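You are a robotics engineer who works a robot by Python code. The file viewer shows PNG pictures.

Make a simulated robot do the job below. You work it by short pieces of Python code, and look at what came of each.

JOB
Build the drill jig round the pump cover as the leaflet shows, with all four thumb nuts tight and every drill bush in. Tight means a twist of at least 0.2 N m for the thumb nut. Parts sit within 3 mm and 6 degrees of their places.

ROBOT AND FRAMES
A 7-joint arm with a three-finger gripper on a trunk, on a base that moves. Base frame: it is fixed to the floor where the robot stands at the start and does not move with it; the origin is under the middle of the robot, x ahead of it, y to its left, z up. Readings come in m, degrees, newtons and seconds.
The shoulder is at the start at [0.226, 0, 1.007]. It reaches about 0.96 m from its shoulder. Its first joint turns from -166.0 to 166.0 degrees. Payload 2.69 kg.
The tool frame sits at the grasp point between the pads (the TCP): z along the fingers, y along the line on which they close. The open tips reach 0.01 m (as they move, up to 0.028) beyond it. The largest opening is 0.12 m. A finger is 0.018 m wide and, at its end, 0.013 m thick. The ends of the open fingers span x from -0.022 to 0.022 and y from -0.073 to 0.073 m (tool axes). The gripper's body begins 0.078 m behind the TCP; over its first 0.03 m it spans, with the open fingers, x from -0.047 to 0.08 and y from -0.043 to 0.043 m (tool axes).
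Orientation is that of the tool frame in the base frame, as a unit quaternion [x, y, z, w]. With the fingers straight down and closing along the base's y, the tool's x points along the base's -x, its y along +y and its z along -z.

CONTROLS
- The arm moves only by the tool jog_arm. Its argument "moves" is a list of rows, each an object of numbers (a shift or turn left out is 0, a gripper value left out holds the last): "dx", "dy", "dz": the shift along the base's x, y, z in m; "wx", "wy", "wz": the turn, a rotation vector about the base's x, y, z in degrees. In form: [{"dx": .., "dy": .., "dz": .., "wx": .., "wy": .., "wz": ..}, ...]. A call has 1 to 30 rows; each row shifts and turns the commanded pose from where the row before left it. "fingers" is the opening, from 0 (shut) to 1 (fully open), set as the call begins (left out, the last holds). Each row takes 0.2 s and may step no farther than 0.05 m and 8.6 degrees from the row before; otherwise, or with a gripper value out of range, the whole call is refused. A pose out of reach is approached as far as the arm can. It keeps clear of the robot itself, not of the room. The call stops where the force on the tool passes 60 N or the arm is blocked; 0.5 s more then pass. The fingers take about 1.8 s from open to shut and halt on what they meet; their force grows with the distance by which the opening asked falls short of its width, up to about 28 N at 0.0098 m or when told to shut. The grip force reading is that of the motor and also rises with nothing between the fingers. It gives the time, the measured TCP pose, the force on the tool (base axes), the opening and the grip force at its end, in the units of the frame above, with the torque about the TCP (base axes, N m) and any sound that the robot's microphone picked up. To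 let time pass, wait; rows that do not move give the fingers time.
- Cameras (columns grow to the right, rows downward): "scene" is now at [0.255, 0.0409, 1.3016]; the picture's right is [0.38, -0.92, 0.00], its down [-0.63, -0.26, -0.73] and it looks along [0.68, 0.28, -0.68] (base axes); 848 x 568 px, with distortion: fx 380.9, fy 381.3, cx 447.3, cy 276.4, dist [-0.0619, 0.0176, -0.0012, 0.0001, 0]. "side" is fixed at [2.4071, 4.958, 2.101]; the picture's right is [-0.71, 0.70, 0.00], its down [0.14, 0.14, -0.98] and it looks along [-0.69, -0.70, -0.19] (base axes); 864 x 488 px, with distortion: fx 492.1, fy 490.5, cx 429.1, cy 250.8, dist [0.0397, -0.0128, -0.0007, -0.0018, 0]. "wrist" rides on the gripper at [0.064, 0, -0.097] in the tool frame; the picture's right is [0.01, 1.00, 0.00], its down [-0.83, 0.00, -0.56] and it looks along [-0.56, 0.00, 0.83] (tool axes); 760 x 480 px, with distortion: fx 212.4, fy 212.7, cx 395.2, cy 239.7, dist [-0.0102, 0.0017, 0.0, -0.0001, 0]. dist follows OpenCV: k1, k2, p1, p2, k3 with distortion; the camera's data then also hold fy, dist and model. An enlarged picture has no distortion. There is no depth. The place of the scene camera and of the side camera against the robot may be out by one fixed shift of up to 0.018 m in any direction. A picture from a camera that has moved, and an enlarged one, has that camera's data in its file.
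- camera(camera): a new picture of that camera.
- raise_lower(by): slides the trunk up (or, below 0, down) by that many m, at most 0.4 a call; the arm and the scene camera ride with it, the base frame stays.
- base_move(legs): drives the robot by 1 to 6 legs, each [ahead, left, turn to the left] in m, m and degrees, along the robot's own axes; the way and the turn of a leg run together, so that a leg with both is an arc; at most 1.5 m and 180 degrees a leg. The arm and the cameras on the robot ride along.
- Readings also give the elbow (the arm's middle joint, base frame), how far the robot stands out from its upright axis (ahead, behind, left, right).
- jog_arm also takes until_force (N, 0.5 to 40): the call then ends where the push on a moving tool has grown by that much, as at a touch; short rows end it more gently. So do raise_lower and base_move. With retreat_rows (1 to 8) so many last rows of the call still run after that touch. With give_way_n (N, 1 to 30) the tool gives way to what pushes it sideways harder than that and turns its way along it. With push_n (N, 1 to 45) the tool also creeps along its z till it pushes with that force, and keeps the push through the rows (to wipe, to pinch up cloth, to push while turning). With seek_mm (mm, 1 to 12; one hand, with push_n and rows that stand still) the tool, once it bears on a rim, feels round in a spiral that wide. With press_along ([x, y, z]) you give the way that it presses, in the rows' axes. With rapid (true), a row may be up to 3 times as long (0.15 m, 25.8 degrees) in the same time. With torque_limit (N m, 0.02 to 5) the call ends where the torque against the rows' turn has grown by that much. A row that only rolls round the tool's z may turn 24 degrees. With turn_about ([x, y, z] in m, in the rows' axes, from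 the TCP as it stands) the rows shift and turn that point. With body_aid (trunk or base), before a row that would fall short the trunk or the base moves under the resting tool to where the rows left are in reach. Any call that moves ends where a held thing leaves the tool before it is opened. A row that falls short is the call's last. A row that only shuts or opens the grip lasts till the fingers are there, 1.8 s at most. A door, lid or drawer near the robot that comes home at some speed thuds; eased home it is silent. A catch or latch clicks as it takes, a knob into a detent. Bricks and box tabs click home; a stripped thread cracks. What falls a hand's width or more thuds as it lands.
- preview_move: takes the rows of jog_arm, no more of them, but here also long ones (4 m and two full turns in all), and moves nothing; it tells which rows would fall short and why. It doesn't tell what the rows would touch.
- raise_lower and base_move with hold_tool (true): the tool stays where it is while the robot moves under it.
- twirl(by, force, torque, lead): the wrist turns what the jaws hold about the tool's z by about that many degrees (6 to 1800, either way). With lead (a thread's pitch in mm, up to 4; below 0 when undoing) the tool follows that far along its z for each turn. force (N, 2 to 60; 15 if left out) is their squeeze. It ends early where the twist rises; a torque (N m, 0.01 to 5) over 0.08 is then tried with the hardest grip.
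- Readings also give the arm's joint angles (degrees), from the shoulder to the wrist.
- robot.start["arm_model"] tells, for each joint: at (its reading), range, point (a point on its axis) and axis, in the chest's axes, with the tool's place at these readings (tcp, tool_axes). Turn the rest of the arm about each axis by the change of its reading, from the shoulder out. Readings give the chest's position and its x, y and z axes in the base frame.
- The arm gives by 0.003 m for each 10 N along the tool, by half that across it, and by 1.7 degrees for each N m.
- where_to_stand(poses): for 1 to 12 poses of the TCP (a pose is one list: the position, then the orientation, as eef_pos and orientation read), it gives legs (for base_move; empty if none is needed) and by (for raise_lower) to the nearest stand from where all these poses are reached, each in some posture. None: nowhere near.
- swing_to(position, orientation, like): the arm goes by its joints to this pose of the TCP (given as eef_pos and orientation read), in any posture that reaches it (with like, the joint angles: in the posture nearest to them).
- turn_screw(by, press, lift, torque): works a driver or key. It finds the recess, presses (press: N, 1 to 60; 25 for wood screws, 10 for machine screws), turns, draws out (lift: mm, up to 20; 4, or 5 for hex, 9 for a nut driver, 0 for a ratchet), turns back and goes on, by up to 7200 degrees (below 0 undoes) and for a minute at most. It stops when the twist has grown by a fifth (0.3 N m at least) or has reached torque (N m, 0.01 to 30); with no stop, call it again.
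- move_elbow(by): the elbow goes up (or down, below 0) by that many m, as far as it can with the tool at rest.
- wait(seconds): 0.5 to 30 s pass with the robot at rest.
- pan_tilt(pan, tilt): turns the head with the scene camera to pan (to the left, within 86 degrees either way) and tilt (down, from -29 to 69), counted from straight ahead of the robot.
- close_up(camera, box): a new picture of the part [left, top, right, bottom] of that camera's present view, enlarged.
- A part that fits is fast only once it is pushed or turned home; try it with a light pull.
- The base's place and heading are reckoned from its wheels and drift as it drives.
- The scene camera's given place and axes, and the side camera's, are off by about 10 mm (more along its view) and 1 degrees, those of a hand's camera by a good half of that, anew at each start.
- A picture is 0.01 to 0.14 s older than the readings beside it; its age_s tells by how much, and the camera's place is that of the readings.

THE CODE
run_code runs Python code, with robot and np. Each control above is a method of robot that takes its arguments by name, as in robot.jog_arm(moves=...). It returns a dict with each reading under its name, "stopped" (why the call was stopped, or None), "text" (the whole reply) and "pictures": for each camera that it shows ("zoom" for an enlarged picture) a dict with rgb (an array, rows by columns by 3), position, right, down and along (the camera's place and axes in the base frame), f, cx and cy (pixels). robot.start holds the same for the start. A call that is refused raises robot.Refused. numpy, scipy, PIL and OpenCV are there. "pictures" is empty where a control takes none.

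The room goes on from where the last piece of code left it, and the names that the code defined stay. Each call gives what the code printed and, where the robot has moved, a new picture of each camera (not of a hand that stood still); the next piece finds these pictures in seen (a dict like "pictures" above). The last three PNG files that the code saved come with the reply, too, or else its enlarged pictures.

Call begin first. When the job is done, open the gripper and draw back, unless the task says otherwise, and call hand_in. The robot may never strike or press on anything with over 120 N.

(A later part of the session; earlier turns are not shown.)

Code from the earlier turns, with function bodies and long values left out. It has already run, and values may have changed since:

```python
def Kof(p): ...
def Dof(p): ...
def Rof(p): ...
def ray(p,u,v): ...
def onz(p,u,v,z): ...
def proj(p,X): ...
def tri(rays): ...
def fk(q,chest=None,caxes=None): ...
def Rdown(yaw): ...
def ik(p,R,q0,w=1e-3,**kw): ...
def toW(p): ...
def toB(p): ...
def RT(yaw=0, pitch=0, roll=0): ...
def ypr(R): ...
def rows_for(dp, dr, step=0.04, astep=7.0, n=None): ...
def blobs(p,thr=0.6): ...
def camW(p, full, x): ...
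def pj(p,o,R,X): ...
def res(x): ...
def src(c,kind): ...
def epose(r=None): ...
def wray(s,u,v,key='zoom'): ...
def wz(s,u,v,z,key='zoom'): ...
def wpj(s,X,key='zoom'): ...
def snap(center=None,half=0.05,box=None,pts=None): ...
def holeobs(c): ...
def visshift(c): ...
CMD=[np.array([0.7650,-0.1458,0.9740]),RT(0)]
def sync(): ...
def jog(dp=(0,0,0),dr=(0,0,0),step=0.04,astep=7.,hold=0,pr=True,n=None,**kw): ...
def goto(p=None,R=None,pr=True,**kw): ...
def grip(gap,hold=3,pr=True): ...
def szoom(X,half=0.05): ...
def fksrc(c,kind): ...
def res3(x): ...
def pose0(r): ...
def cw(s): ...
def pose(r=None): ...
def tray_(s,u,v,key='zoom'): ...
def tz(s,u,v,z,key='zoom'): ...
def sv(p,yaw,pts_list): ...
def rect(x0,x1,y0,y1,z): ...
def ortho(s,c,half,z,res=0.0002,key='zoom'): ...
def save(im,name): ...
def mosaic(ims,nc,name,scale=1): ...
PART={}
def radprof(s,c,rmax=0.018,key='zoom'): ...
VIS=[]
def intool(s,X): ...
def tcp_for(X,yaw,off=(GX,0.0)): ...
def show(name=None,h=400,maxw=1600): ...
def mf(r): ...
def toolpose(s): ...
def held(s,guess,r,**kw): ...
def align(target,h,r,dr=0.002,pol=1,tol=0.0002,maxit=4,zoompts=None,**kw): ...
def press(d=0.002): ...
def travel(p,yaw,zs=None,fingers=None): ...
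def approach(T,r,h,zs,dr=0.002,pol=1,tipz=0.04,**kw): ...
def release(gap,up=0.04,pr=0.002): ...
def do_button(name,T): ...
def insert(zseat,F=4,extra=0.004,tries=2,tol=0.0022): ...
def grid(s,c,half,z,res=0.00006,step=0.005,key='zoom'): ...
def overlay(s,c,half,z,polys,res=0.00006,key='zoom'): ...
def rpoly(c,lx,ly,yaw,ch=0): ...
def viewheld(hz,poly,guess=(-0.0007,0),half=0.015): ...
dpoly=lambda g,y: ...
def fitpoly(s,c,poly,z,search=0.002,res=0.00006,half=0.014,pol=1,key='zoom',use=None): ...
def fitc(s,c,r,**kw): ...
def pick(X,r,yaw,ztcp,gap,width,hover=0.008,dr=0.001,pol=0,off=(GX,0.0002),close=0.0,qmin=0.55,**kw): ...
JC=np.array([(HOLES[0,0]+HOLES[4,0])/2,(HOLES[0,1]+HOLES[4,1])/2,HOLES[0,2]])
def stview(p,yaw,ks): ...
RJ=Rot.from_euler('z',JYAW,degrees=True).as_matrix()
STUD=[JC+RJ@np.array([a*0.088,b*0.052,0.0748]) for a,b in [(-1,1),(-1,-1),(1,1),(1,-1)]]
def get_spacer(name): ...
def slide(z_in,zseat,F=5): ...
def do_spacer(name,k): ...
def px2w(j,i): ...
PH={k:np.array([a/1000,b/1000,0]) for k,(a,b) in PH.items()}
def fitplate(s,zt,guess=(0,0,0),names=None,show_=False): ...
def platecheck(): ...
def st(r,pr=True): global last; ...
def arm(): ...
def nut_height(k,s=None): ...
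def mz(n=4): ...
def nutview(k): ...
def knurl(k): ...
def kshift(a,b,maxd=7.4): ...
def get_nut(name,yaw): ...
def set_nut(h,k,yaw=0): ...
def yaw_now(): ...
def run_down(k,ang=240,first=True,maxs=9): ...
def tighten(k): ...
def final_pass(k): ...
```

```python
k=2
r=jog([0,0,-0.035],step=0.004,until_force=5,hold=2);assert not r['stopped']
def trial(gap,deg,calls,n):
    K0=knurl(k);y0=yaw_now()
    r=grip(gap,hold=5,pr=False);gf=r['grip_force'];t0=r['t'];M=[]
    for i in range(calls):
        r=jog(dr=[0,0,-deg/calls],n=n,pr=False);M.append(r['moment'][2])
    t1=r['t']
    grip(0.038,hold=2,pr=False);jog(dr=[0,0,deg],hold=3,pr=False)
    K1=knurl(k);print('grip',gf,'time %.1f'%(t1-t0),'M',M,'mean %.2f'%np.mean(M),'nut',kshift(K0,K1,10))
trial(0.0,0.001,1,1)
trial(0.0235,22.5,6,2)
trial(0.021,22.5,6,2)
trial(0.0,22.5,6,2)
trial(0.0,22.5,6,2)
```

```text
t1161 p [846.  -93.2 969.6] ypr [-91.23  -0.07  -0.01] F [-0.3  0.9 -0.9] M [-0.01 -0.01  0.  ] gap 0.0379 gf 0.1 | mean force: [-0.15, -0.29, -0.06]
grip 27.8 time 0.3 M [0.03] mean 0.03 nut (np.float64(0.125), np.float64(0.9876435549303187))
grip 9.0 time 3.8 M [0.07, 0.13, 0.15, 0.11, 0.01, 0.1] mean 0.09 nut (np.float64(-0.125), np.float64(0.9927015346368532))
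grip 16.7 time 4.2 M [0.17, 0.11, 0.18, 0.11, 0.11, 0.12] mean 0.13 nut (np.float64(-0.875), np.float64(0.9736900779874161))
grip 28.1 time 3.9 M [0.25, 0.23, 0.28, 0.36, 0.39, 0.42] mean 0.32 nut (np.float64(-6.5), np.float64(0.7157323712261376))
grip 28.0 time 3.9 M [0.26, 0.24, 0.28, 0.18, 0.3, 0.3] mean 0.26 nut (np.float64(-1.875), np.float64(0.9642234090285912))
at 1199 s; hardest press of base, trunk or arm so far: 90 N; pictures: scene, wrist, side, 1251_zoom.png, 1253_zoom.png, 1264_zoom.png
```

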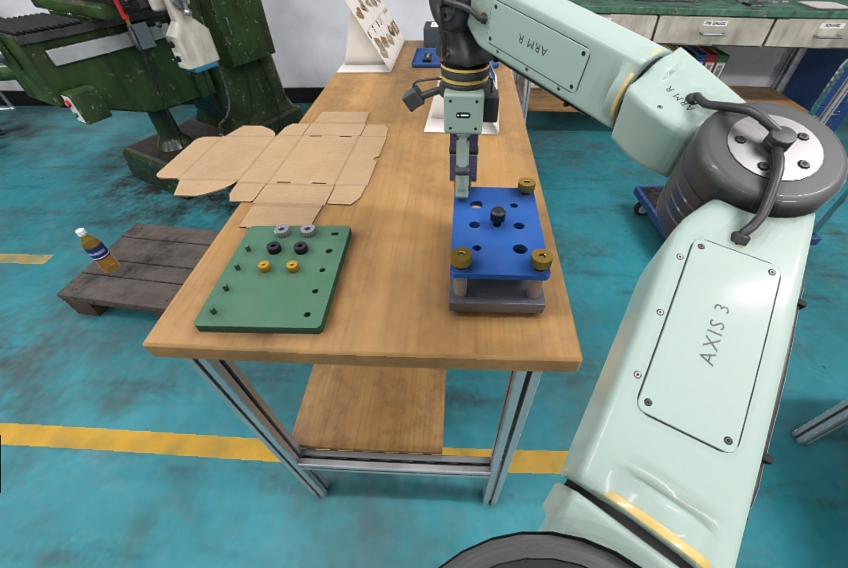

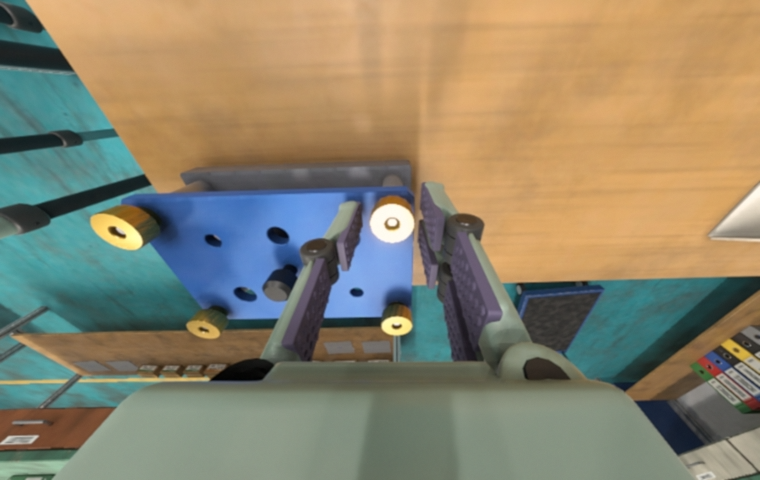

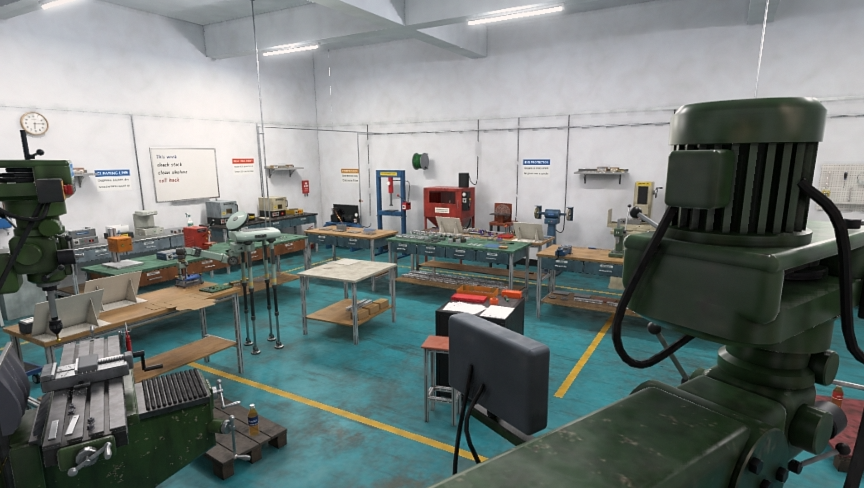

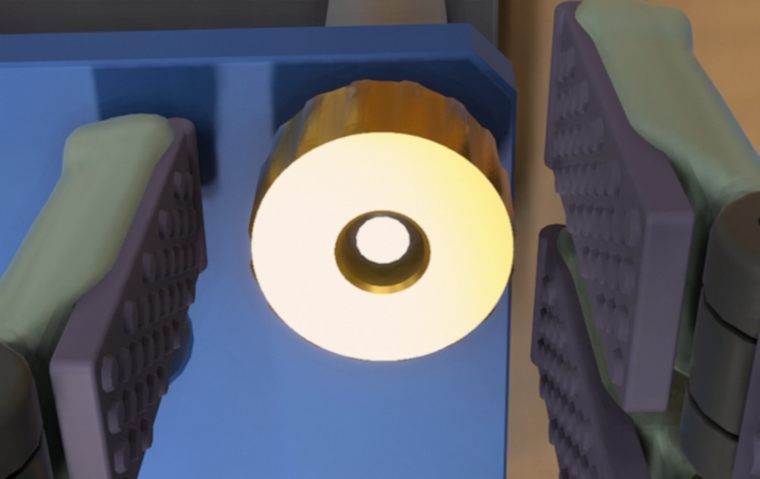

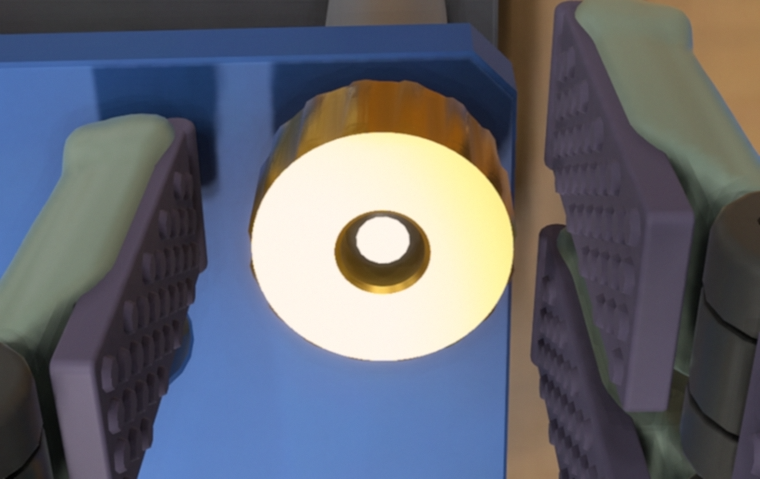

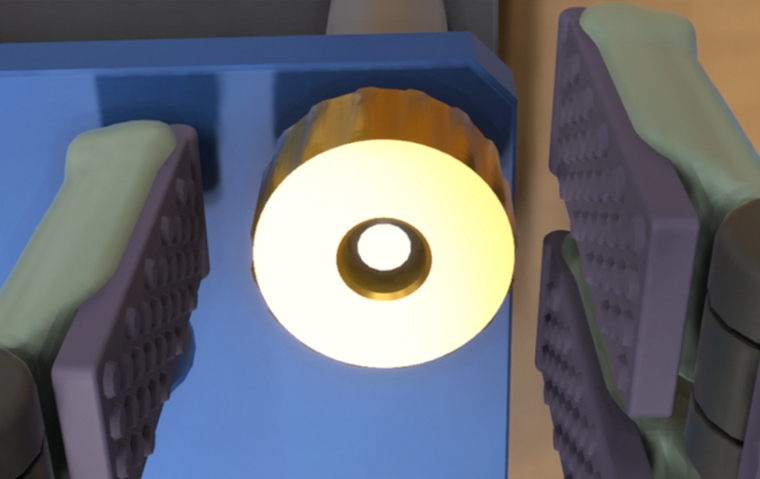

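```python
jog([0,0,0.035],step=0.01,pr=False)
def check_nut(kk):
    global k
    k=kk
    T=STUD[k]+[0,0,0.0028]
    travel(tcp_for(T,-90,(-0.0003,0.0002)),-90,zs=1.005,fingers=0.038)
    goto([CMD[0][0],CMD[0][1],0.992],hold=3,pr=False)
    s=snap(T,0.02);c,rr,q=fitc(s,T,0.0135,dr=0.002,show=False)
    P,Rt=toolpose(s);d=c-(P+Rt@np.array([-0.0003,0.0002,0.03]));d[2]=0.9703-P[2]
    assert q>0.45 and np.linalg.norm(d[:2])<0.0035,(q,d)
    r=jog(d,step=0.004,until_force=5,hold=3,pr=False);assert not r['stopped']
    print('nut',k)
    trial(0.0,22.5,6,2);trial(0.0,22.5,6,2)
    jog([0,0,0.035],step=0.01,pr=False)
for kk in (1,3,0): check_nut(kk)
VIS.append(szoom(JC+[0,0,0.06],0.12)['rgb']);show(h=500)
```

```text
nut 1
grip 27.7 time 4.9 M [0.23, 0.12, 0.27, 0.18, 0.31, 0.46] mean 0.26 nut (np.float64(-4.625), np.float64(0.7953069609610721))
grip 27.8 time 4.5 M [0.24, 0.23, 0.13, 0.22, 0.38, 0.32] mean 0.25 nut (np.float64(-2.0), np.float64(0.9803238479835468))
nut 3
grip 27.9 time 4.1 M [0.25, 0.29, 0.29, 0.16, 0.18, 0.22] mean 0.23 nut (np.float64(-3.375), np.float64(0.8983688370712214))
grip 28.3 time 4.1 M [0.26, 0.26, 0.27, 0.13, 0.21, 0.23] mean 0.23 nut (np.float64(-2.0), np.float64(0.8985082506368657))
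nut 0
grip 27.8 time 4.4 M [0.27, 0.29, 0.22, 0.22, 0.27, 0.42] mean 0.28 nut (np.float64(-2.25), np.float64(0.9564858452153067))
grip 28.0 time 4.3 M [0.26, 0.23, 0.28, 0.28, 0.26, 0.32] mean 0.27 nut (np.float64(-2.0), np.float64(0.9712972589442485))
at 1270 s; hardest press of base, trunk or arm so far: 90 N; pictures: scene, wrist, side, v51.png
```

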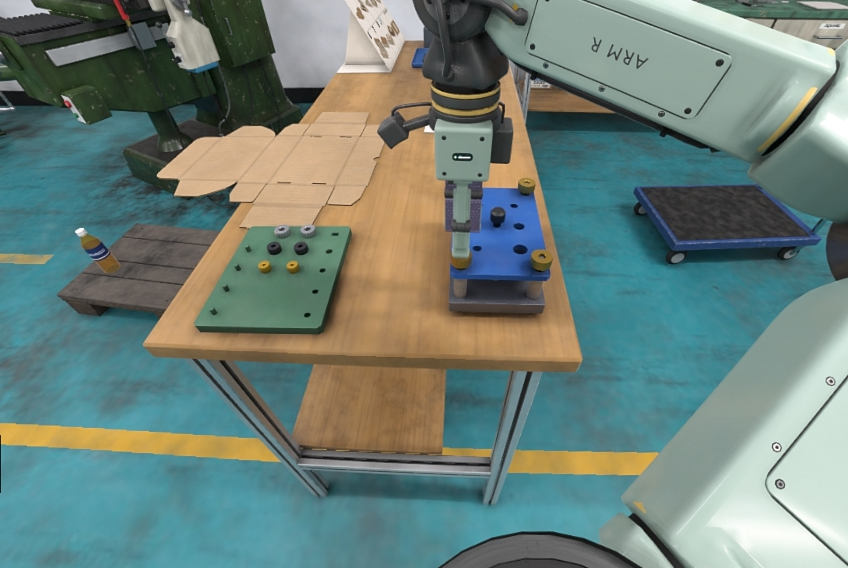

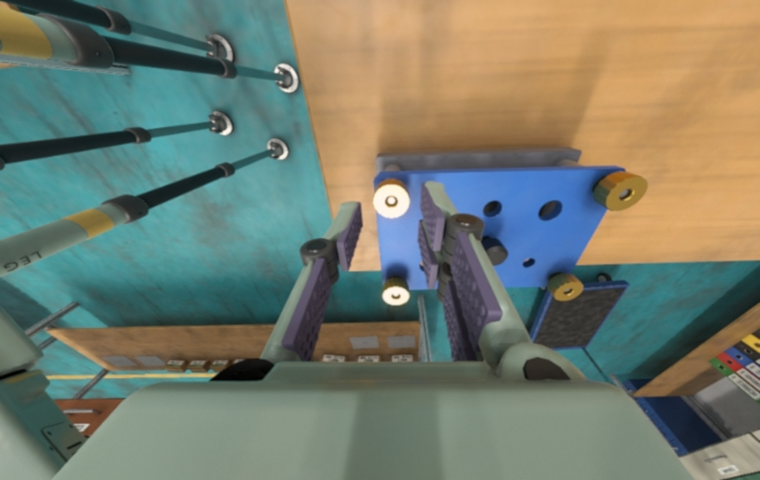

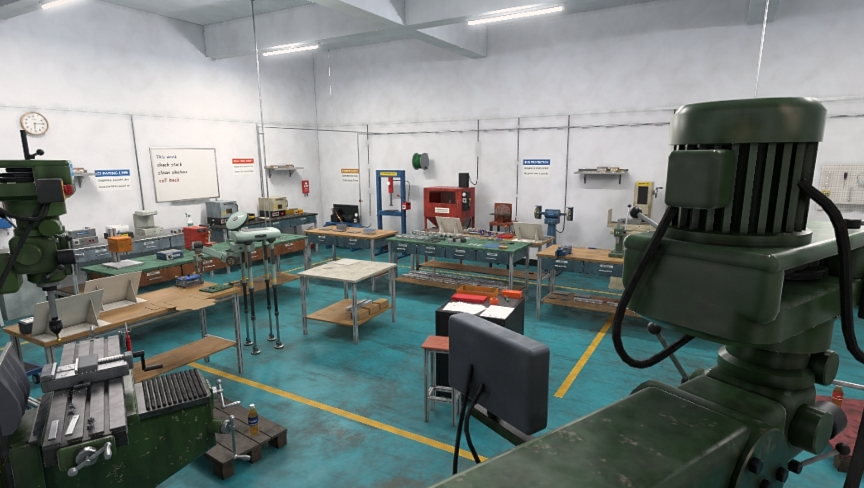

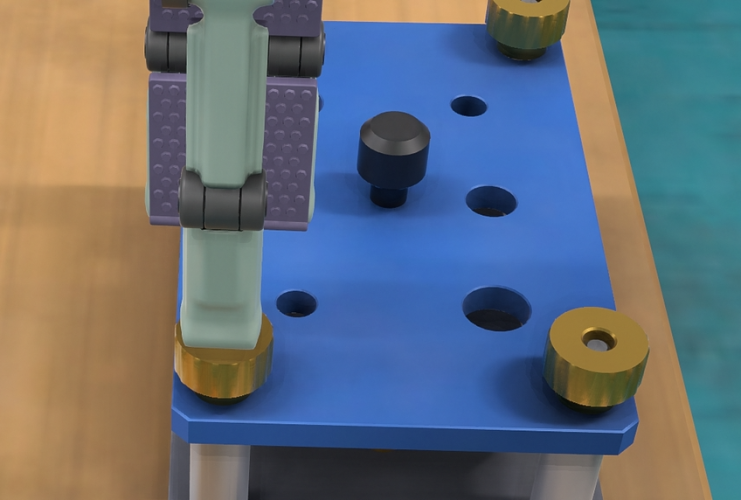

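```python
def clearance(c,yaw,g,obs):
    R=RT(yaw)[:2,:2];m=1e9
    rects=[(-22.5,-4,g/2,g/2+14.5),(4,22.5,g/2,g/2+14.5),(-9.5,9.5,-g/2-14.5,-g/2)]
    for (ox,oy,r) in obs:
        p=R.T@(np.array([ox,oy])-c)
        for x0,x1,y0,y1 in rects:
            m=min(m,np.hypot(max(x0-p[0],0,p[0]-x1),max(y0-p[1],0,p[1]-y1))-r)
    return m
obs=[(a*88,b*52,14.3) for a in(-1,1) for b in(-1,1)]+[(0,0,11)]
PLAN=[('bb1','S_far',18),('bb2','S_near',18),('k1','M_r',22),('k2','M_l',22),('s1','L_near',26),('s2','L_far',26)]
for n,hname,dia in PLAN:
    c=PH[hname][:2]*1000
    cl={y:round(clearance(c,y,dia+7,obs),1) for y in range(-270,21,15)}
    print(n,hname,{k:float(v) for k,v in cl.items() if v>2})
    obs.append((c[0],c[1],dia/2))
tr={n:(PART[n][0]*1000,PART[n][1]*1000,d/2) for n,_,d in PLAN}
pegs=[(PART[n][0]*1000,PART[n][1]*1000,4) for n in('sp1','sp2','sp3','sp4','nut1','nut2','nut3','nut4')]
for n,_,dia in PLAN:
    c=np.array(tr.pop(n)[:2])
    print(n,{y:float(round(clearance(c,y,dia+9,list(tr.values())+pegs),1)) for y in (0,-45,-90,-135,-180)})
```

```text
bb1 S_far {-255: 6.9, -240: 13.3, -225: 14.8, -210: 8.5, -195: 3.7, -45: 4.4, -30: 9.6, -15: 16.0, 0: 12.2, 15: 5.6}
bb2 S_near {-225: 4.4, -210: 9.6, -195: 16.0, -180: 12.2, -165: 5.6, -75: 6.9, -60: 13.3, -45: 14.8, -30: 8.5, -15: 3.7}
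k1 M_r {-270: 6.9, -255: 12.2, -240: 8.1, -225: 2.8, -135: 2.8, -120: 6.8, -105: 11.5, -90: 6.9}
k2 M_l {-270: 6.9, -90: 6.9, -75: 12.2, -60: 8.1, -45: 2.8}
s1 L_near {-165: 4.2, -150: 10.0, -135: 3.5, -120: 4.6, -105: 6.8, -15: 5.3, 0: 12.2, 15: 17.0}
s2 L_far {-195: 5.3, -180: 12.2, -165: 17.0, -150: 12.1, -135: 5.4, 15: 4.2}
bb1 {0: 9.0, -45: -1.4, -90: 6.1, -135: -0.4, -180: 8.8}
bb2 {0: 13.9, -45: -1.3, -90: 6.3, -135: -0.2, -180: 13.6}
k1 {0: 5.1, -45: -4.1, -90: 2.3, -135: -2.8, -180: 4.8}
k2 {0: 11.7, -45: -4.9, -90: 1.3, -135: -3.6, -180: 11.5}
s1 {0: 0.8, -45: -1.8, -90: 17.3, -135: 8.4, -180: 0.7}
s2 {0: 1.8, -45: -2.0, -90: 16.9, -135: 15.4, -180: 1.7}
at 1270 s; hardest press of base, trunk or arm so far: 90 N; pictures: none, as the robot has not moved
```

```python
BUSH={'bb1':('S_far',0.0085,0,-15),'bb2':('S_near',0.0085,0,-50),'k1':('M_r',0.0105,0,-105),'k2':('M_l',0.0105,0,-75),'s1':('L_near',0.0125,-90,5),'s2':('L_far',0.0125,-90,-170)}
def hole_of(n): 
    T=JC+RJ@PH[n];T[2]=0.93535;return T
def do_bush(n):
    hn,r,y0,y1=BUSH[n]
    X=PART[n].copy();X[2]=0.878
    st(robot.wait(seconds=0.5),False);sync()
    h,s=pick(X,r,y0,0.8970,2*r+0.0105,2*r,dr=0.0012,off=(-0.0005,0.0002),qmin=0.45)
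    jog([0,0,0.024],step=0.003,hold=2,pr=False)
    s=snap(CMD[0]+[0,0,-0.02],0.025)
    h2,rr2,q2=held(s,h,r,dr=0.0009);print(' held',h2*1000,rr2*2000,q2)
    if q2>0.4: h=h2
    VIS.append(s['zoom']['rgb'])
    T=hole_of(hn);rh={'S':0.0062,'M':0.0082,'L':0.0102}[hn[0]]
    travel(tcp_for(T,y1,h),y1)
    approach(T,rh,h,[1.035,1.02,0.982],dr=0.002,pol=1)
    ok=insert(0.9663)
    if ok: release(2*r+0.008,up=0.045)
    s=snap(T+[0,0,0.01],0.03);VIS.append(s['zoom']['rgb'])
    if ok:
        c,rr,q=fitc(s,T+[0,0,0.012],r,dr=0.0012,show=False);print(' placed',((c-T)*1000).round(1),rr*2000,q)
    return ok
try: ok=do_bush('bb1')
finally: show(h=260)
```

```text
pick [723.  171.3 878. ] dia 16.9 q 0.65 d [-0.89  0.04]
t1277 p [722.5 171.1 897.3] ypr [-0.03 -0.03 -0.24] F [ 0.1  0.1 -1. ] M [ 0.01 -0.    0.01] gap 0.0272 gf 0.2 | mean force: [-0.14, 0.02, 0.1]
t1279 p [723.4 171.2 898.1] ypr [ 0.38 -0.15 -0.14] F [0.5 0.7 1.1] M [0.05 0.01 0.  ] gap 0.0159 gf 28.7 | mean force: [-0.05, -0.26, 0.13]
 held [-0.01  0.33 20.1 ] dia 16.9 q 0.65
 held [ 0.0073  0.3511 20.097 ] 16.854750827159716 0.7416666666666667
 align [ 810.8 -175.2  935.4] dia 12.1 q 0.83 d [-0.01 -1.42]
 align [ 811.2 -175.6  935.4] dia 12.1 q 0.88 d [0.09 0.58]
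t1291 p [ 811.1 -176.9  979.1] ypr [-14.88  -0.15  -0.2 ] F [0.2 0.3 0.8] M [-0.01  0.01 -0.02] gap 0.0159 gf 28.0 | stopped in row 7: the force on the tool changed by as much as was asked; the commanded pose now lies on the row's line, as far along as the tool got
 insert z 979.1 want 966.3 False
t1292 p [ 811.1 -176.4  976.2] ypr [-14.88  -0.08  -0.21] F [0.4 0.3 0. ] M [-0.01 -0.03 -0.01] gap 0.0159 gf 28.0 | mean force: [0.45, 0.85, -0.2]
t1295 p [ 810.9 -176.3  967.9] ypr [-14.87  -0.09  -0.33] F [ 0.   0.1 -0.3] M [ 0.03 -0.03  0.01] gap 0.0159 gf 27.9 | stopped in row 12: the force on the tool changed by as much as was asked; the commanded pose now lies on the row's line, as far along as the tool got
 insert z 967.9 want 966.3 True
t1296 p [ 811.4 -176.3  967.3] ypr [-14.9   -0.15  -0.25] F [ 0.8 -0.4  4.9] M [0.02 0.01 0.01] gap 0.0159 gf 28.1 | mean force: [0.93, 0.43, 4.53]
 placed [-0.9 -0.9 12. ] 17.075530137424654 0.8666666666666667
at 1300 s; hardest press of base, trunk or arm so far: 90 N; pictures: scene, wrist, side, v52.png
```

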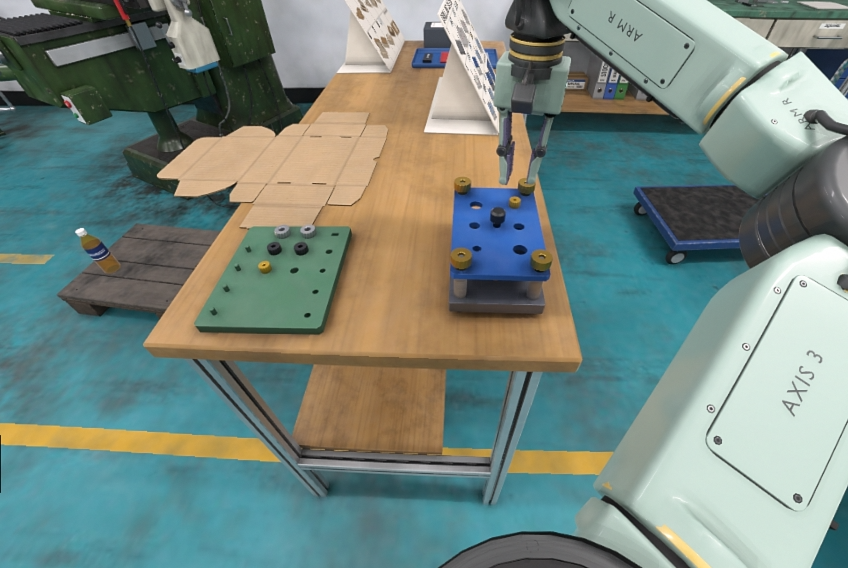

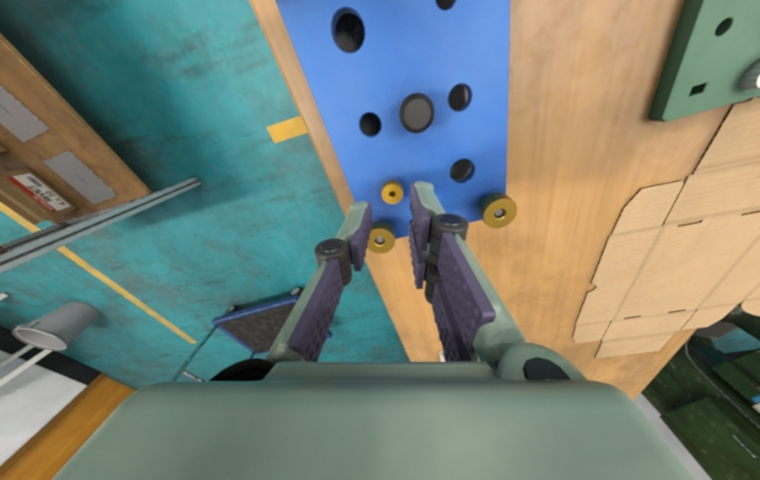

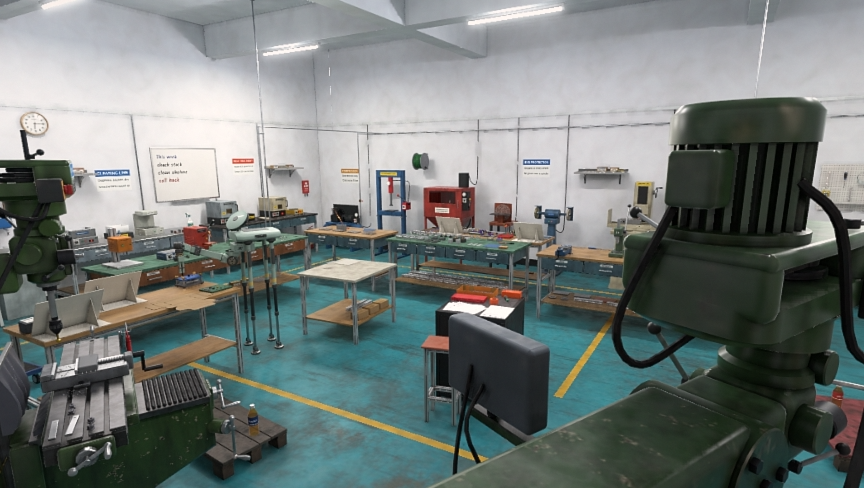

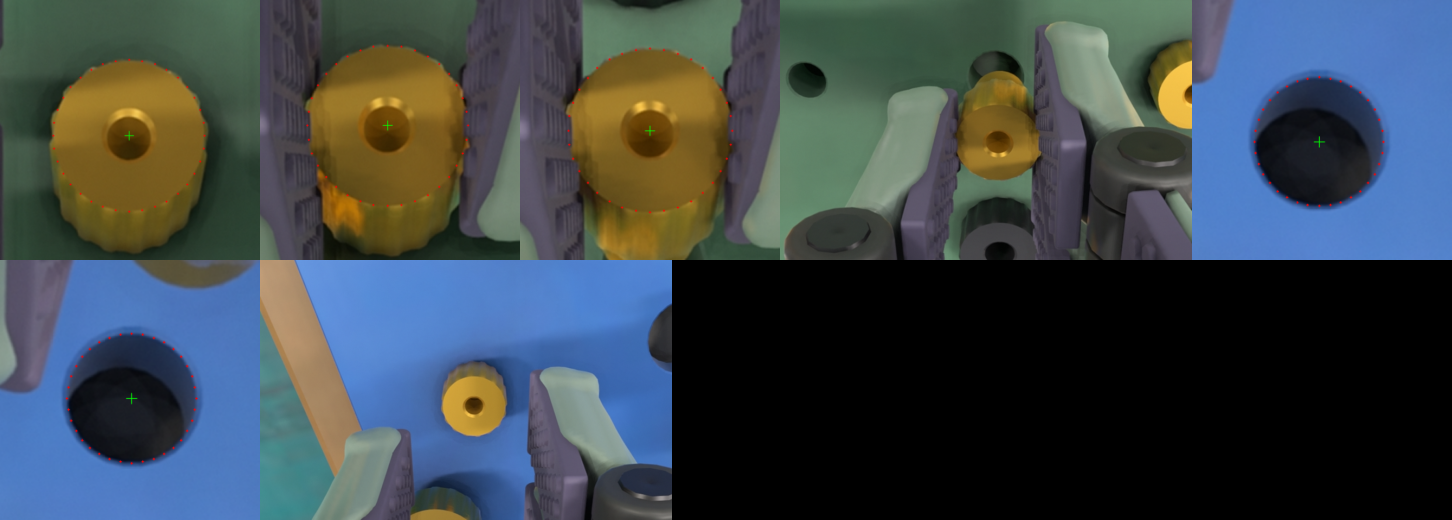

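```python
def do_bush(n):
    hn,r,y0,y1=BUSH[n]
    X=PART[n].copy();X[2]=0.878
    st(robot.wait(seconds=0.5),False);sync()
    h,s=pick(X,r,y0,0.8970,2*r+0.0105,2*r,dr=0.0012,off=(-0.0005,0.0002),qmin=0.45)
    zs=pose()[0][2]+0.0694
    jog([0,0,0.024],step=0.003,hold=2,pr=False)
    s=snap(CMD[0]+[0,0,-0.02],0.025)
    VIS.clear()
    h2,rr2,q2=held(s,h,r,dr=0.0009);print(' held',h2*1000,rr2*2000,q2)
    if q2>0.4: h=h2
    T=hole_of(hn);rh={'S':0.0062,'M':0.0082,'L':0.0102}[hn[0]]
    travel(tcp_for(T,y1,h),y1)
    approach(T,rh,h,[1.035,1.02,0.984],dr=0.002,pol=1)
    ok=insert(zs)
    if ok: release(2*r+0.008,up=0.045)
    s=snap(T+[0,0,0.01],0.03);VIS.append(s['zoom']['rgb'])
    if ok:
        c,rr,q=fitc(s,T+[0,0,0.012],r,dr=0.0012,show=False);print(' placed',((c-T)*1000).round(1),rr*2000,q)
    return ok
for n in ('bb2','k1'):
    try: ok=do_bush(n)
    finally: show(h=260)
    if not ok: break
```

```text
pick [722.3 217.  878. ] dia 17.0 q 0.66 d [-2.31  0.19]
t1306 p [721.7 216.8 896.9] ypr [-0.06 -0.11 -0.02] F [-0.3  0.3  0.6] M [0.   0.   0.01] gap 0.0272 gf 0.0 | mean force: [0.04, 0.07, 0.04]
t1308 p [721.7 216.8 896.9] ypr [-0.06 -0.11 -0.02] F [-0.3  0.2 -0.2] M [ 0.03 -0.01  0.  ] gap 0.016 gf 28.2 | mean force: [-0.1, -0.01, -0.13]
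 held [-0.15  0.36 18.86] dia 16.9 q 0.69
 held [-0.1028  0.3919 18.8593] 16.832136515695048 0.825
 align [ 707.2 -115.3  935.4] dia 12.1 q 0.75 d [-0.44 -0.72]
 align [ 707.3 -116.   935.4] dia 12.1 q 0.74 d [-0.33  0.39]
t1322 p [ 706.7 -115.8  968.5] ypr [-49.99  -0.3    0.13] F [1.6 0.3 0.2] M [ 0.04 -0.05  0.  ] gap 0.016 gf 28.1 | stopped in row 18: the force on the tool changed by as much as was asked; the commanded pose now lies on the row's line, as far along as the tool got
 insert z 968.5 want 966.3 True
t1323 p [ 706.5 -116.3  967.3] ypr [-50.04  -0.4    0.29] F [2.9 0.5 1.3] M [-0.   -0.09  0.  ] gap 0.016 gf 27.5 | mean force: [2.78, 1.36, 0.82]
 placed [-0.6 -0.4 12. ] 17.069376326875993 1.0
 pick [768.1 172.8 878. ] dia 20.9 q 0.72 d [-2.2  -0.81]
t1332 p [767.  171.6 897.9] ypr [0.11 0.24 0.24] F [0.5 1.  0.4] M [ 0.01 -0.03 -0.02] gap 0.0311 gf 0.1 | mean force: [0.39, 0.22, -0.32]
t1334 p [767.1 172.6 897.5] ypr [0.09 0.26 0.19] F [0.2 0.4 0.5] M [ 0.    0.   -0.01] gap 0.0201 gf 28.1 | mean force: [0.05, -0.08, 0.1]
 held [-1.43 -0.02 19.5 ] dia 20.9 q 0.72
 held [-1.4347 -0.0067 19.5036] 20.845249077614625 0.6416666666666667
 align [ 759.4 -178.6  935.4] dia 16.8 q 0.76 d [-0.41 -0.97]
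 align [ 759.5 -179.7  935.4] dia 16.8 q 0.77 d [0.09 0.19]
t1350 p [ 759.9 -177.8  967.8] ypr [-104.89    0.49   -0.07] F [-0.1 -0.2  0.3] M [0.01 0.05 0.01] gap 0.0201 gf 27.8 | stopped in row 21: the force on the tool changed by as much as was asked; the commanded pose now lies on the row's line, as far along as the tool got
 insert z 967.8 want 966.9 True
t1351 p [ 760.1 -177.5  967.7] ypr [-104.81    0.48    0.05] F [ 1.2 -0.3  3.5] M [-0.06 -0.02  0.01] gap 0.0201 gf 27.9 | mean force: [0.37, -0.31, 4.99]
 placed [-0.3 -0.8 12. ] 21.25735492711932 0.6416666666666667
at 1355 s; hardest press of base, trunk or arm so far: 90 N; pictures: scene, wrist, side, v53.png, v54.png
```

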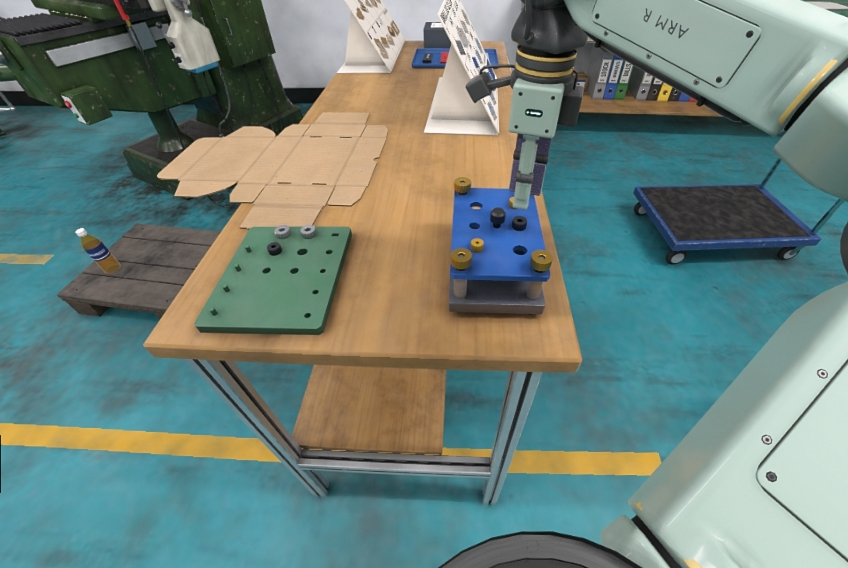

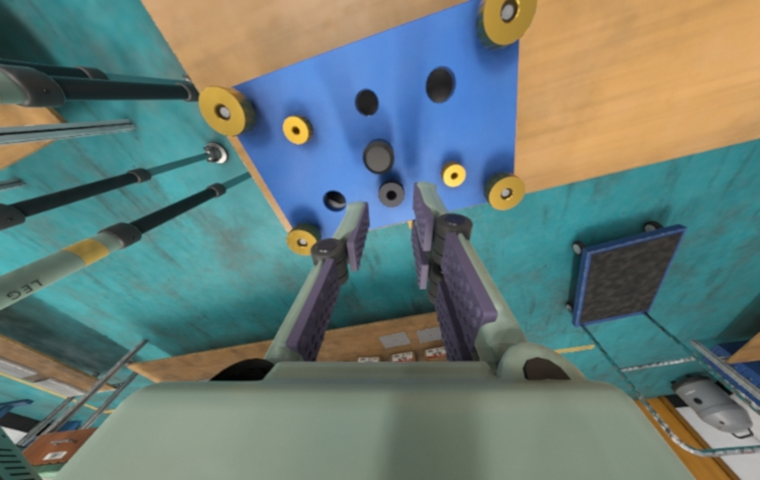

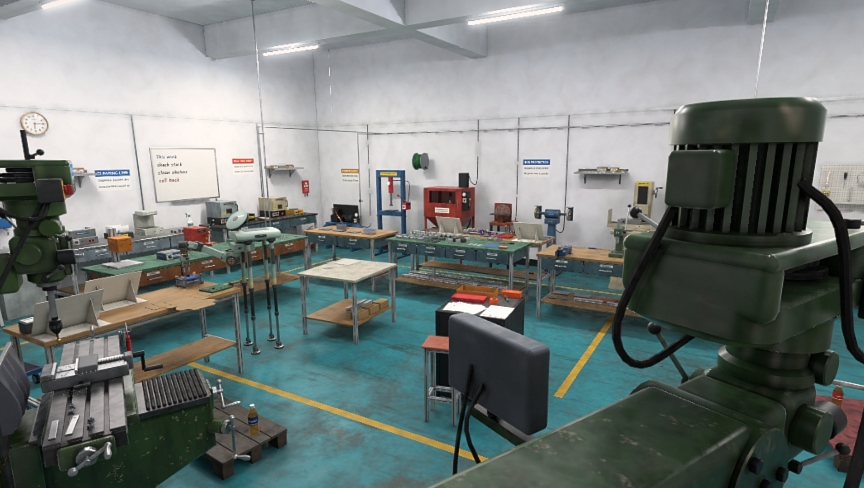

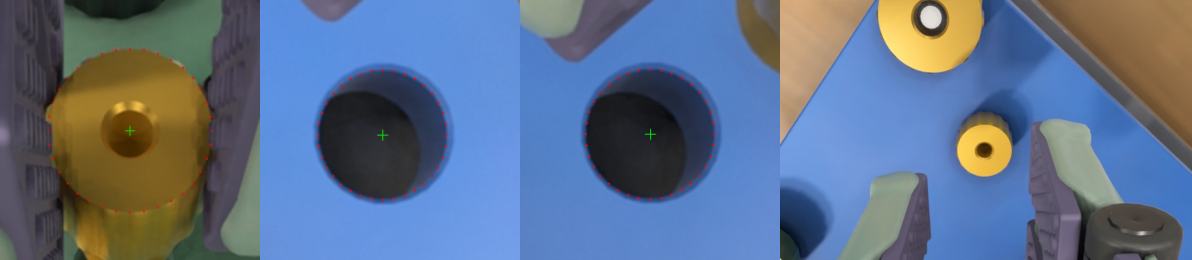

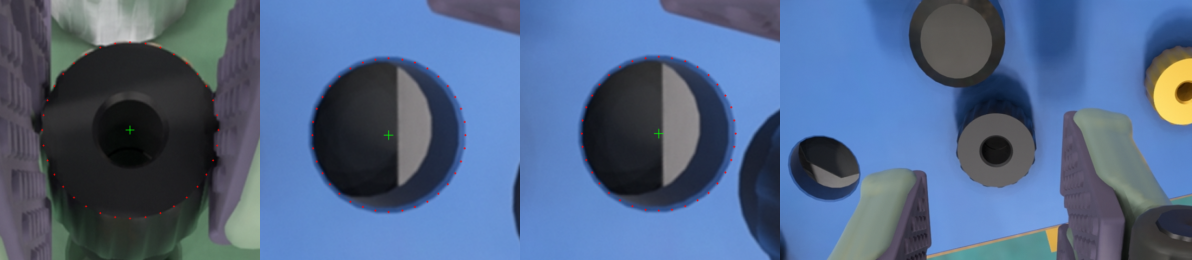

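```python
for n in PART: PART[n]=PART[n]+np.array([-0.0005,0,0])
for n in ('k2','s1'):
    try: ok=do_bush(n)
    finally: show(h=260)
    arm()
    if not ok: break
```

```text
pick [766.6 218.7 878. ] dia 20.9 q 0.75 d [-2.28  0.58]
t1362 p [766.3 218.9 897.1] ypr [-0.12 -0.18 -0.11] F [ 0.3 -0.4 -0.3] M [-0.01  0.02 -0.01] gap 0.0315 gf 0.1 | mean force: [0.11, 0.12, -0.52]
t1364 p [765.7 219.7 897.1] ypr [-0.02 -0.18 -0.11] F [ 0.2  0.1 -0.2] M [-0.04  0.02  0.03] gap 0.0204 gf 28.5 | mean force: [0.03, 0.12, 0.05]
 held [-1.55 -0.06 19.11] dia 21.0 q 0.72
 held [-1.53   -0.0405 19.1088] 20.93494734091502 0.7083333333333334
 align [ 759.6 -112.8  935.4] dia 16.5 q 0.71 d [-0.45  0.15]
 align [ 759.  -113.   935.4] dia 16.5 q 0.76 d [ 0.84 -0.26]
t1378 p [ 759.2 -111.9  966.3] ypr [-74.88  -0.19   0.11] F [-0.6 -0.6  0. ] M [-0.03 -0.01 -0.01] gap 0.0204 gf 27.7 | stopped in row 21: the force on the tool changed by as much as was asked; the commanded pose now lies on the row's line, as far along as the tool got
 insert z 966.3 want 966.5 True
t1380 p [ 759.2 -111.9  966.3] ypr [-74.88  -0.19   0.11] F [ 0.5 -1.2  4. ] M [-0.06  0.04 -0.01] gap 0.0204 gf 27.5 | mean force: [0.4, -0.39, 4.76]
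 placed [-0.  -0.1 12. ] 21.101852785597004 0.7916666666666666
  q [24.6, 112.0, -74.4, 94.4, -66.5, 102.7, -54.7] elbow [0.5827, -0.2256, 1.1552] turn [230.0, -120.0] trunk [-0.587, 0.026]
 pick [813.4 173.7 878. ] dia 25.0 q 1.00 d [-1.41  1.22]
t1389 p [813.1 174.7 895.1] ypr [-90.1   -0.05   0.05] F [ 0.1 -0.2  0. ] M [-0.02 -0.01  0.01] gap 0.0355 gf 0.1 | mean force: [-0.23, 0.19, 0.19]
t1391 p [813.1 174.7 895.1] ypr [-90.1   -0.05   0.05] F [ 0.1 -0.2  0.3] M [ 0.01 -0.01  0.  ] gap 0.024 gf 28.5 | mean force: [0.04, -0.01, 0.15]
 held [-0.79 -0.11 17.12] dia 25.0 q 0.92
 held [-0.7834 -0.1407 17.1155] 24.96600875466743 0.9083333333333333
 align [ 707.7 -175.9  935.4] dia 20.1 q 0.68 d [-0.37 -0.27]
 align [ 707.4 -176.   935.4] dia 20.1 q 0.57 d [-0.79  0.44]
t1407 p [ 706.6 -176.2  965. ] ypr [ 4.8  -0.16 -0.37] F [0.6 0.5 0.5] M [ 0.03  0.   -0.01] gap 0.024 gf 27.5 | stopped in row 22: the force on the tool changed by as much as was asked; the commanded pose now lies on the row's line, as far along as the tool got
 insert z 965.0 want 964.5 True
t1408 p [ 706.8 -175.8  964.7] ypr [ 4.9  -0.19 -0.2 ] F [ 0.6 -0.6  4.4] M [ 0.04  0.02 -0.01] gap 0.024 gf 28.2 | mean force: [0.37, -0.45, 4.98]
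 placed [-0.3  0.  12. ] 25.082954046239905 0.95
  q [37.3, 107.7, -67.4, 104.8, -66.6, 106.1, -135.6] elbow [0.5444, -0.2902, 1.1312] turn [310.0, -40.0] trunk [-0.587, 0.026]
at 1411 s; hardest press of base, trunk or arm so far: 90 N; pictures: scene, wrist, side, v55.png, v56.png
```

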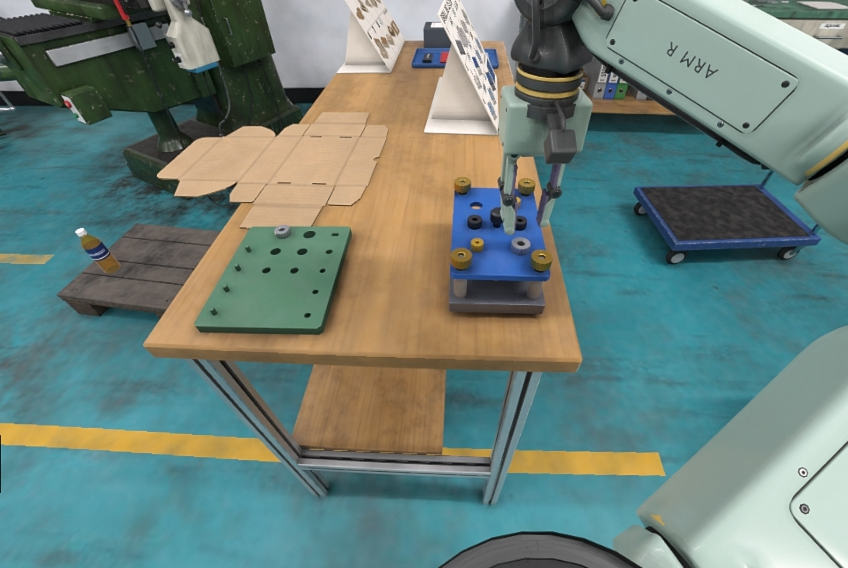

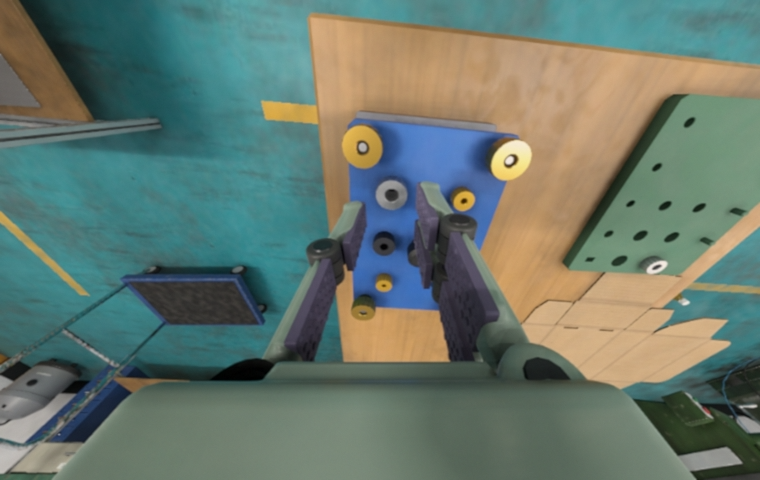

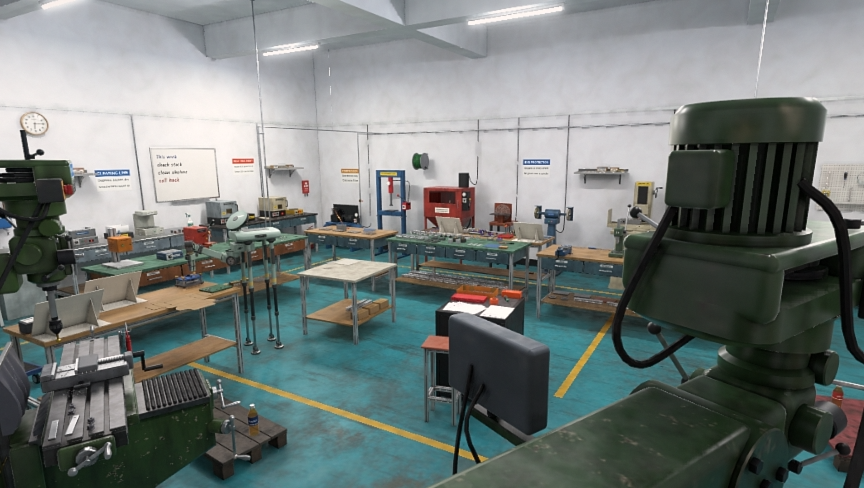

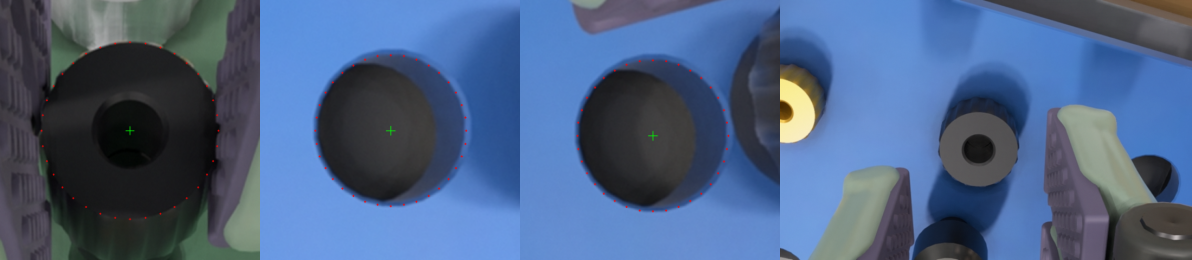

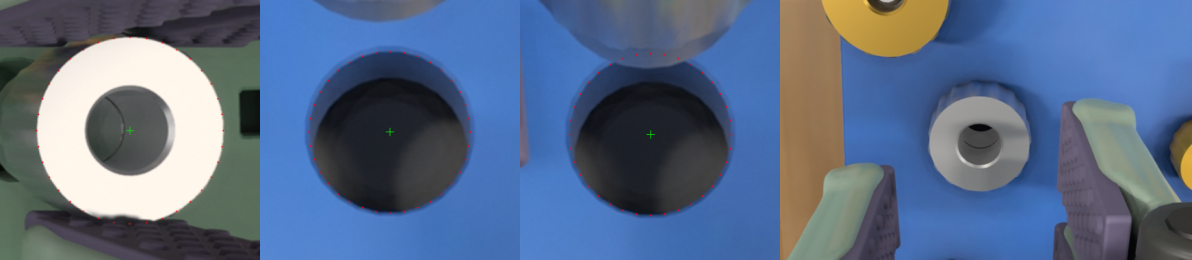

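```python
print(BUSH)
print(pose())
print(PART.get('s2'))
```

```text
{'bb1': ('S_far', 0.0085, 0, -15), 'bb2': ('S_near', 0.0085, 0, -50), 'k1': ('M_r', 0.0105, 0, -105), 'k2': ('M_l', 0.0105, 0, -75), 's1': ('L_near', 0.0125, -90, 5), 's2': ('L_far', 0.0125, -90, -170)}
(array([ 0.7062, -0.1759,  1.0098]), array([[-0.9964, -0.085 ,  0.0041],
       [-0.085 ,  0.9964, -0.0049],
       [-0.0037, -0.0052, -1.    ]]))
[0.8111 0.2194 0.8785]
at 1411 s; hardest press of base, trunk or arm so far: 90 N; pictures: none, as the robot has not moved
```

```python
try:
    ok=do_bush('s2')
    print('ok',ok)
finally:
    show(h=260)
```

```text
pick [811.3 219.6 878. ] dia 25.1 q 1.00 d [-1.03 -0.22]
t1418 p [812.2 219.2 897.7] ypr [-89.91   0.33   0.19] F [ 0.   0.  -0.1] M [0.   0.   0.01] gap 0.0354 gf 0.1 | mean force: [0.37, -0.19, -0.13]
t1420 p [811.8 218.9 896.8] ypr [-89.91   0.24   0.05] F [ 0.8  0.3 -1.3] M [-0.04 -0.01 -0.01] gap 0.0244 gf 28.2 | mean force: [-0.06, 0.0, -0.05]
 held [ 0.26 -0.13 18.77] dia 25.0 q 0.91
 held [ 0.2709 -0.1119 18.7704] 25.01667615334113 0.9083333333333333
 align [ 811.1 -116.1  935.4] dia 21.1 q 0.71 d [-0.36  1.42]
 align [ 810.6 -116.2  935.4] dia 21.0 q 0.52 d [-0.76  0.15]
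t1435 p [ 811.  -116.2  966.2] ypr [-169.89    0.23    0.11] F [ 0.2 -1.   0.4] M [-0.01  0.    0.01] gap 0.0244 gf 27.7 | stopped in row 20: the force on the tool changed by as much as was asked; the commanded pose now lies on the row's line, as far along as the tool got
 insert z 966.2 want 966.2 True
t1436 p [ 810.9 -115.8  966.6] ypr [-169.87    0.33    0.17] F [ 0.1 -2.3  5.8] M [-0.06  0.04  0.04] gap 0.0244 gf 28.0 | mean force: [2.07, -1.13, 3.89]
 placed [-0.3 -0.9 12. ] 24.981711536777745 0.925
ok True
at 1440 s; hardest press of base, trunk or arm so far: 90 N; pictures: scene, wrist, side, v57.png
```

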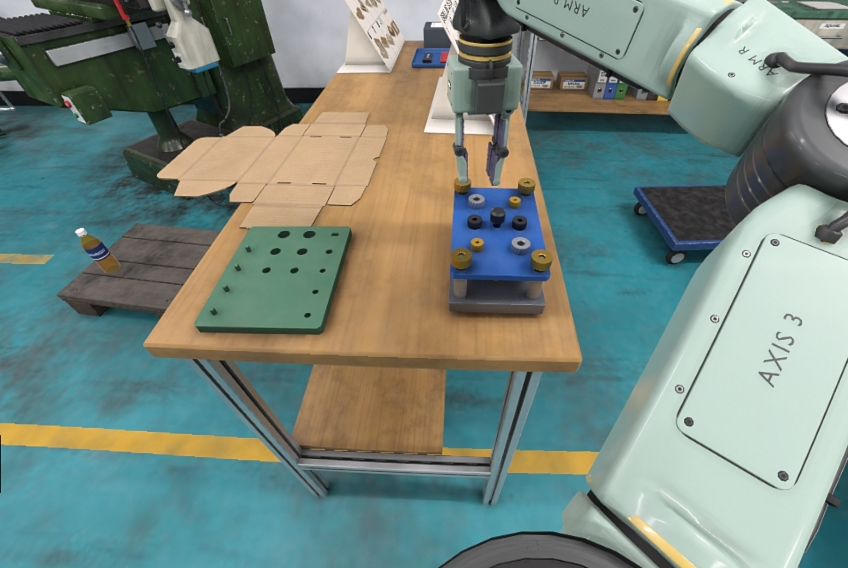

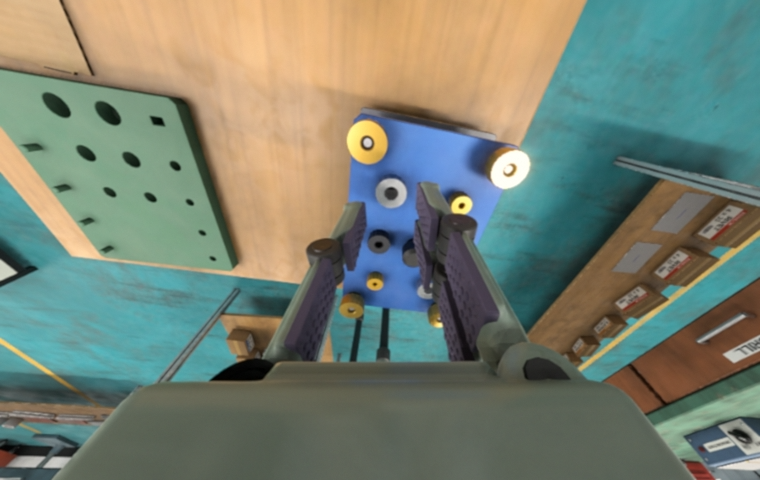

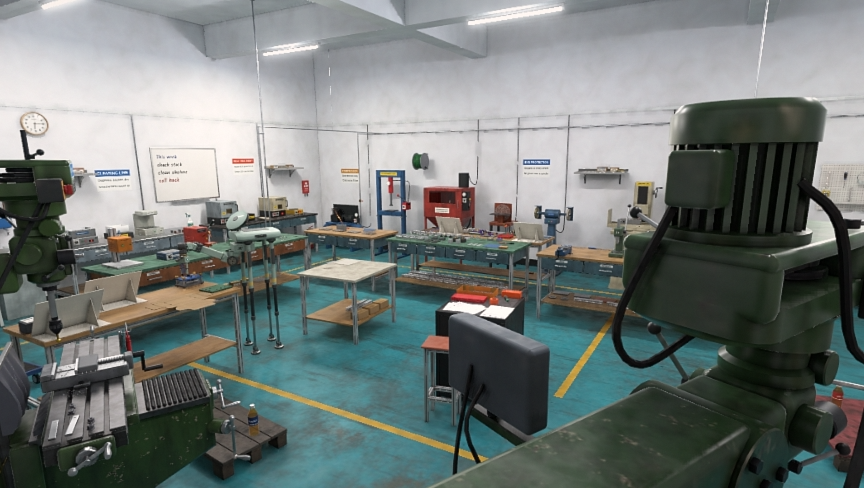

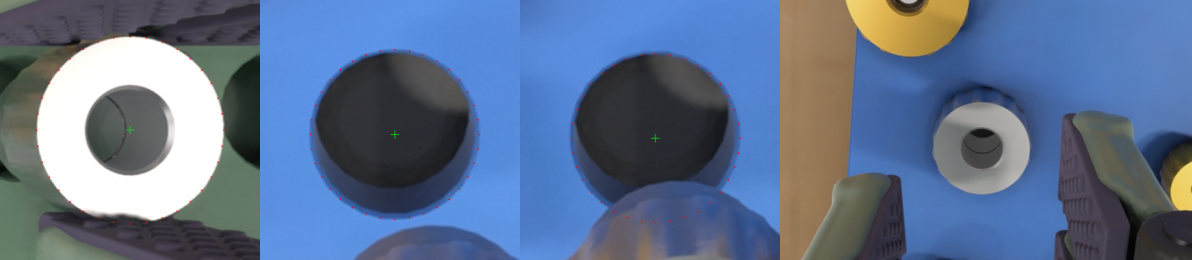

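```python
VIS.clear()
sync()
travel(JC+[-0.0,0,0],-90,zs=1.03,fingers=0.08)
st(robot.wait(seconds=0.5));arm()
for n,(hn,r,_,_) in BUSH.items():
    T=hole_of(hn)+[0,0,0.012]
    s=snap(T,0.022)
    c,rr,q=fitc(s,T,r,dr=0.0012)
    o,_=cw(s);D=o[2]-T[2]
    print(n,hn,((c-T)*1000).round(1),'dia %.2f'%(rr*2000),'q %.2f'%q,'height from size %.1f mm'%(D*(1-r/rr)*1000))
show(h=260)
z=szoom(JC+[0,0,0.06],0.12);save(z['rgb'],'final_scene.png')
```

```text
t1444 p [ 758.7 -144.4 1030.4] ypr [-90.03  -0.11   0.02] F [ 0.1  0.1 -0.3] M [-0.01  0.    0.  ] gap 0.0801 gf 0.0 | mean force: [-0.18, -0.03, 0.56]
  q [26.5, 109.2, -69.5, 92.2, -69.0, 108.6, -42.4] elbow [0.5814, -0.2406, 1.1409] turn None trunk [-0.587, 0.027]
bb1 S_far [-0.9 -0.   0. ] dia 17.02 q 0.98 height from size 0.2 mm
bb2 S_near [-0.4  0.5  0. ] dia 17.03 q 1.00 height from size 0.3 mm
k1 M_r [-0.6  0.4  0. ] dia 21.00 q 0.69 height from size 0.0 mm
k2 M_l [-0.5  0.3  0. ] dia 21.02 q 0.77 height from size 0.1 mm
s1 L_near [-0.3  0.8  0. ] dia 25.01 q 0.87 height from size 0.1 mm
s2 L_far [-0.6  0.1  0. ] dia 25.00 q 0.99 height from size -0.0 mm
at 1444 s; hardest press of base, trunk or arm so far: 90 N; pictures: scene, wrist, side, v58.png, final_scene.png
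```

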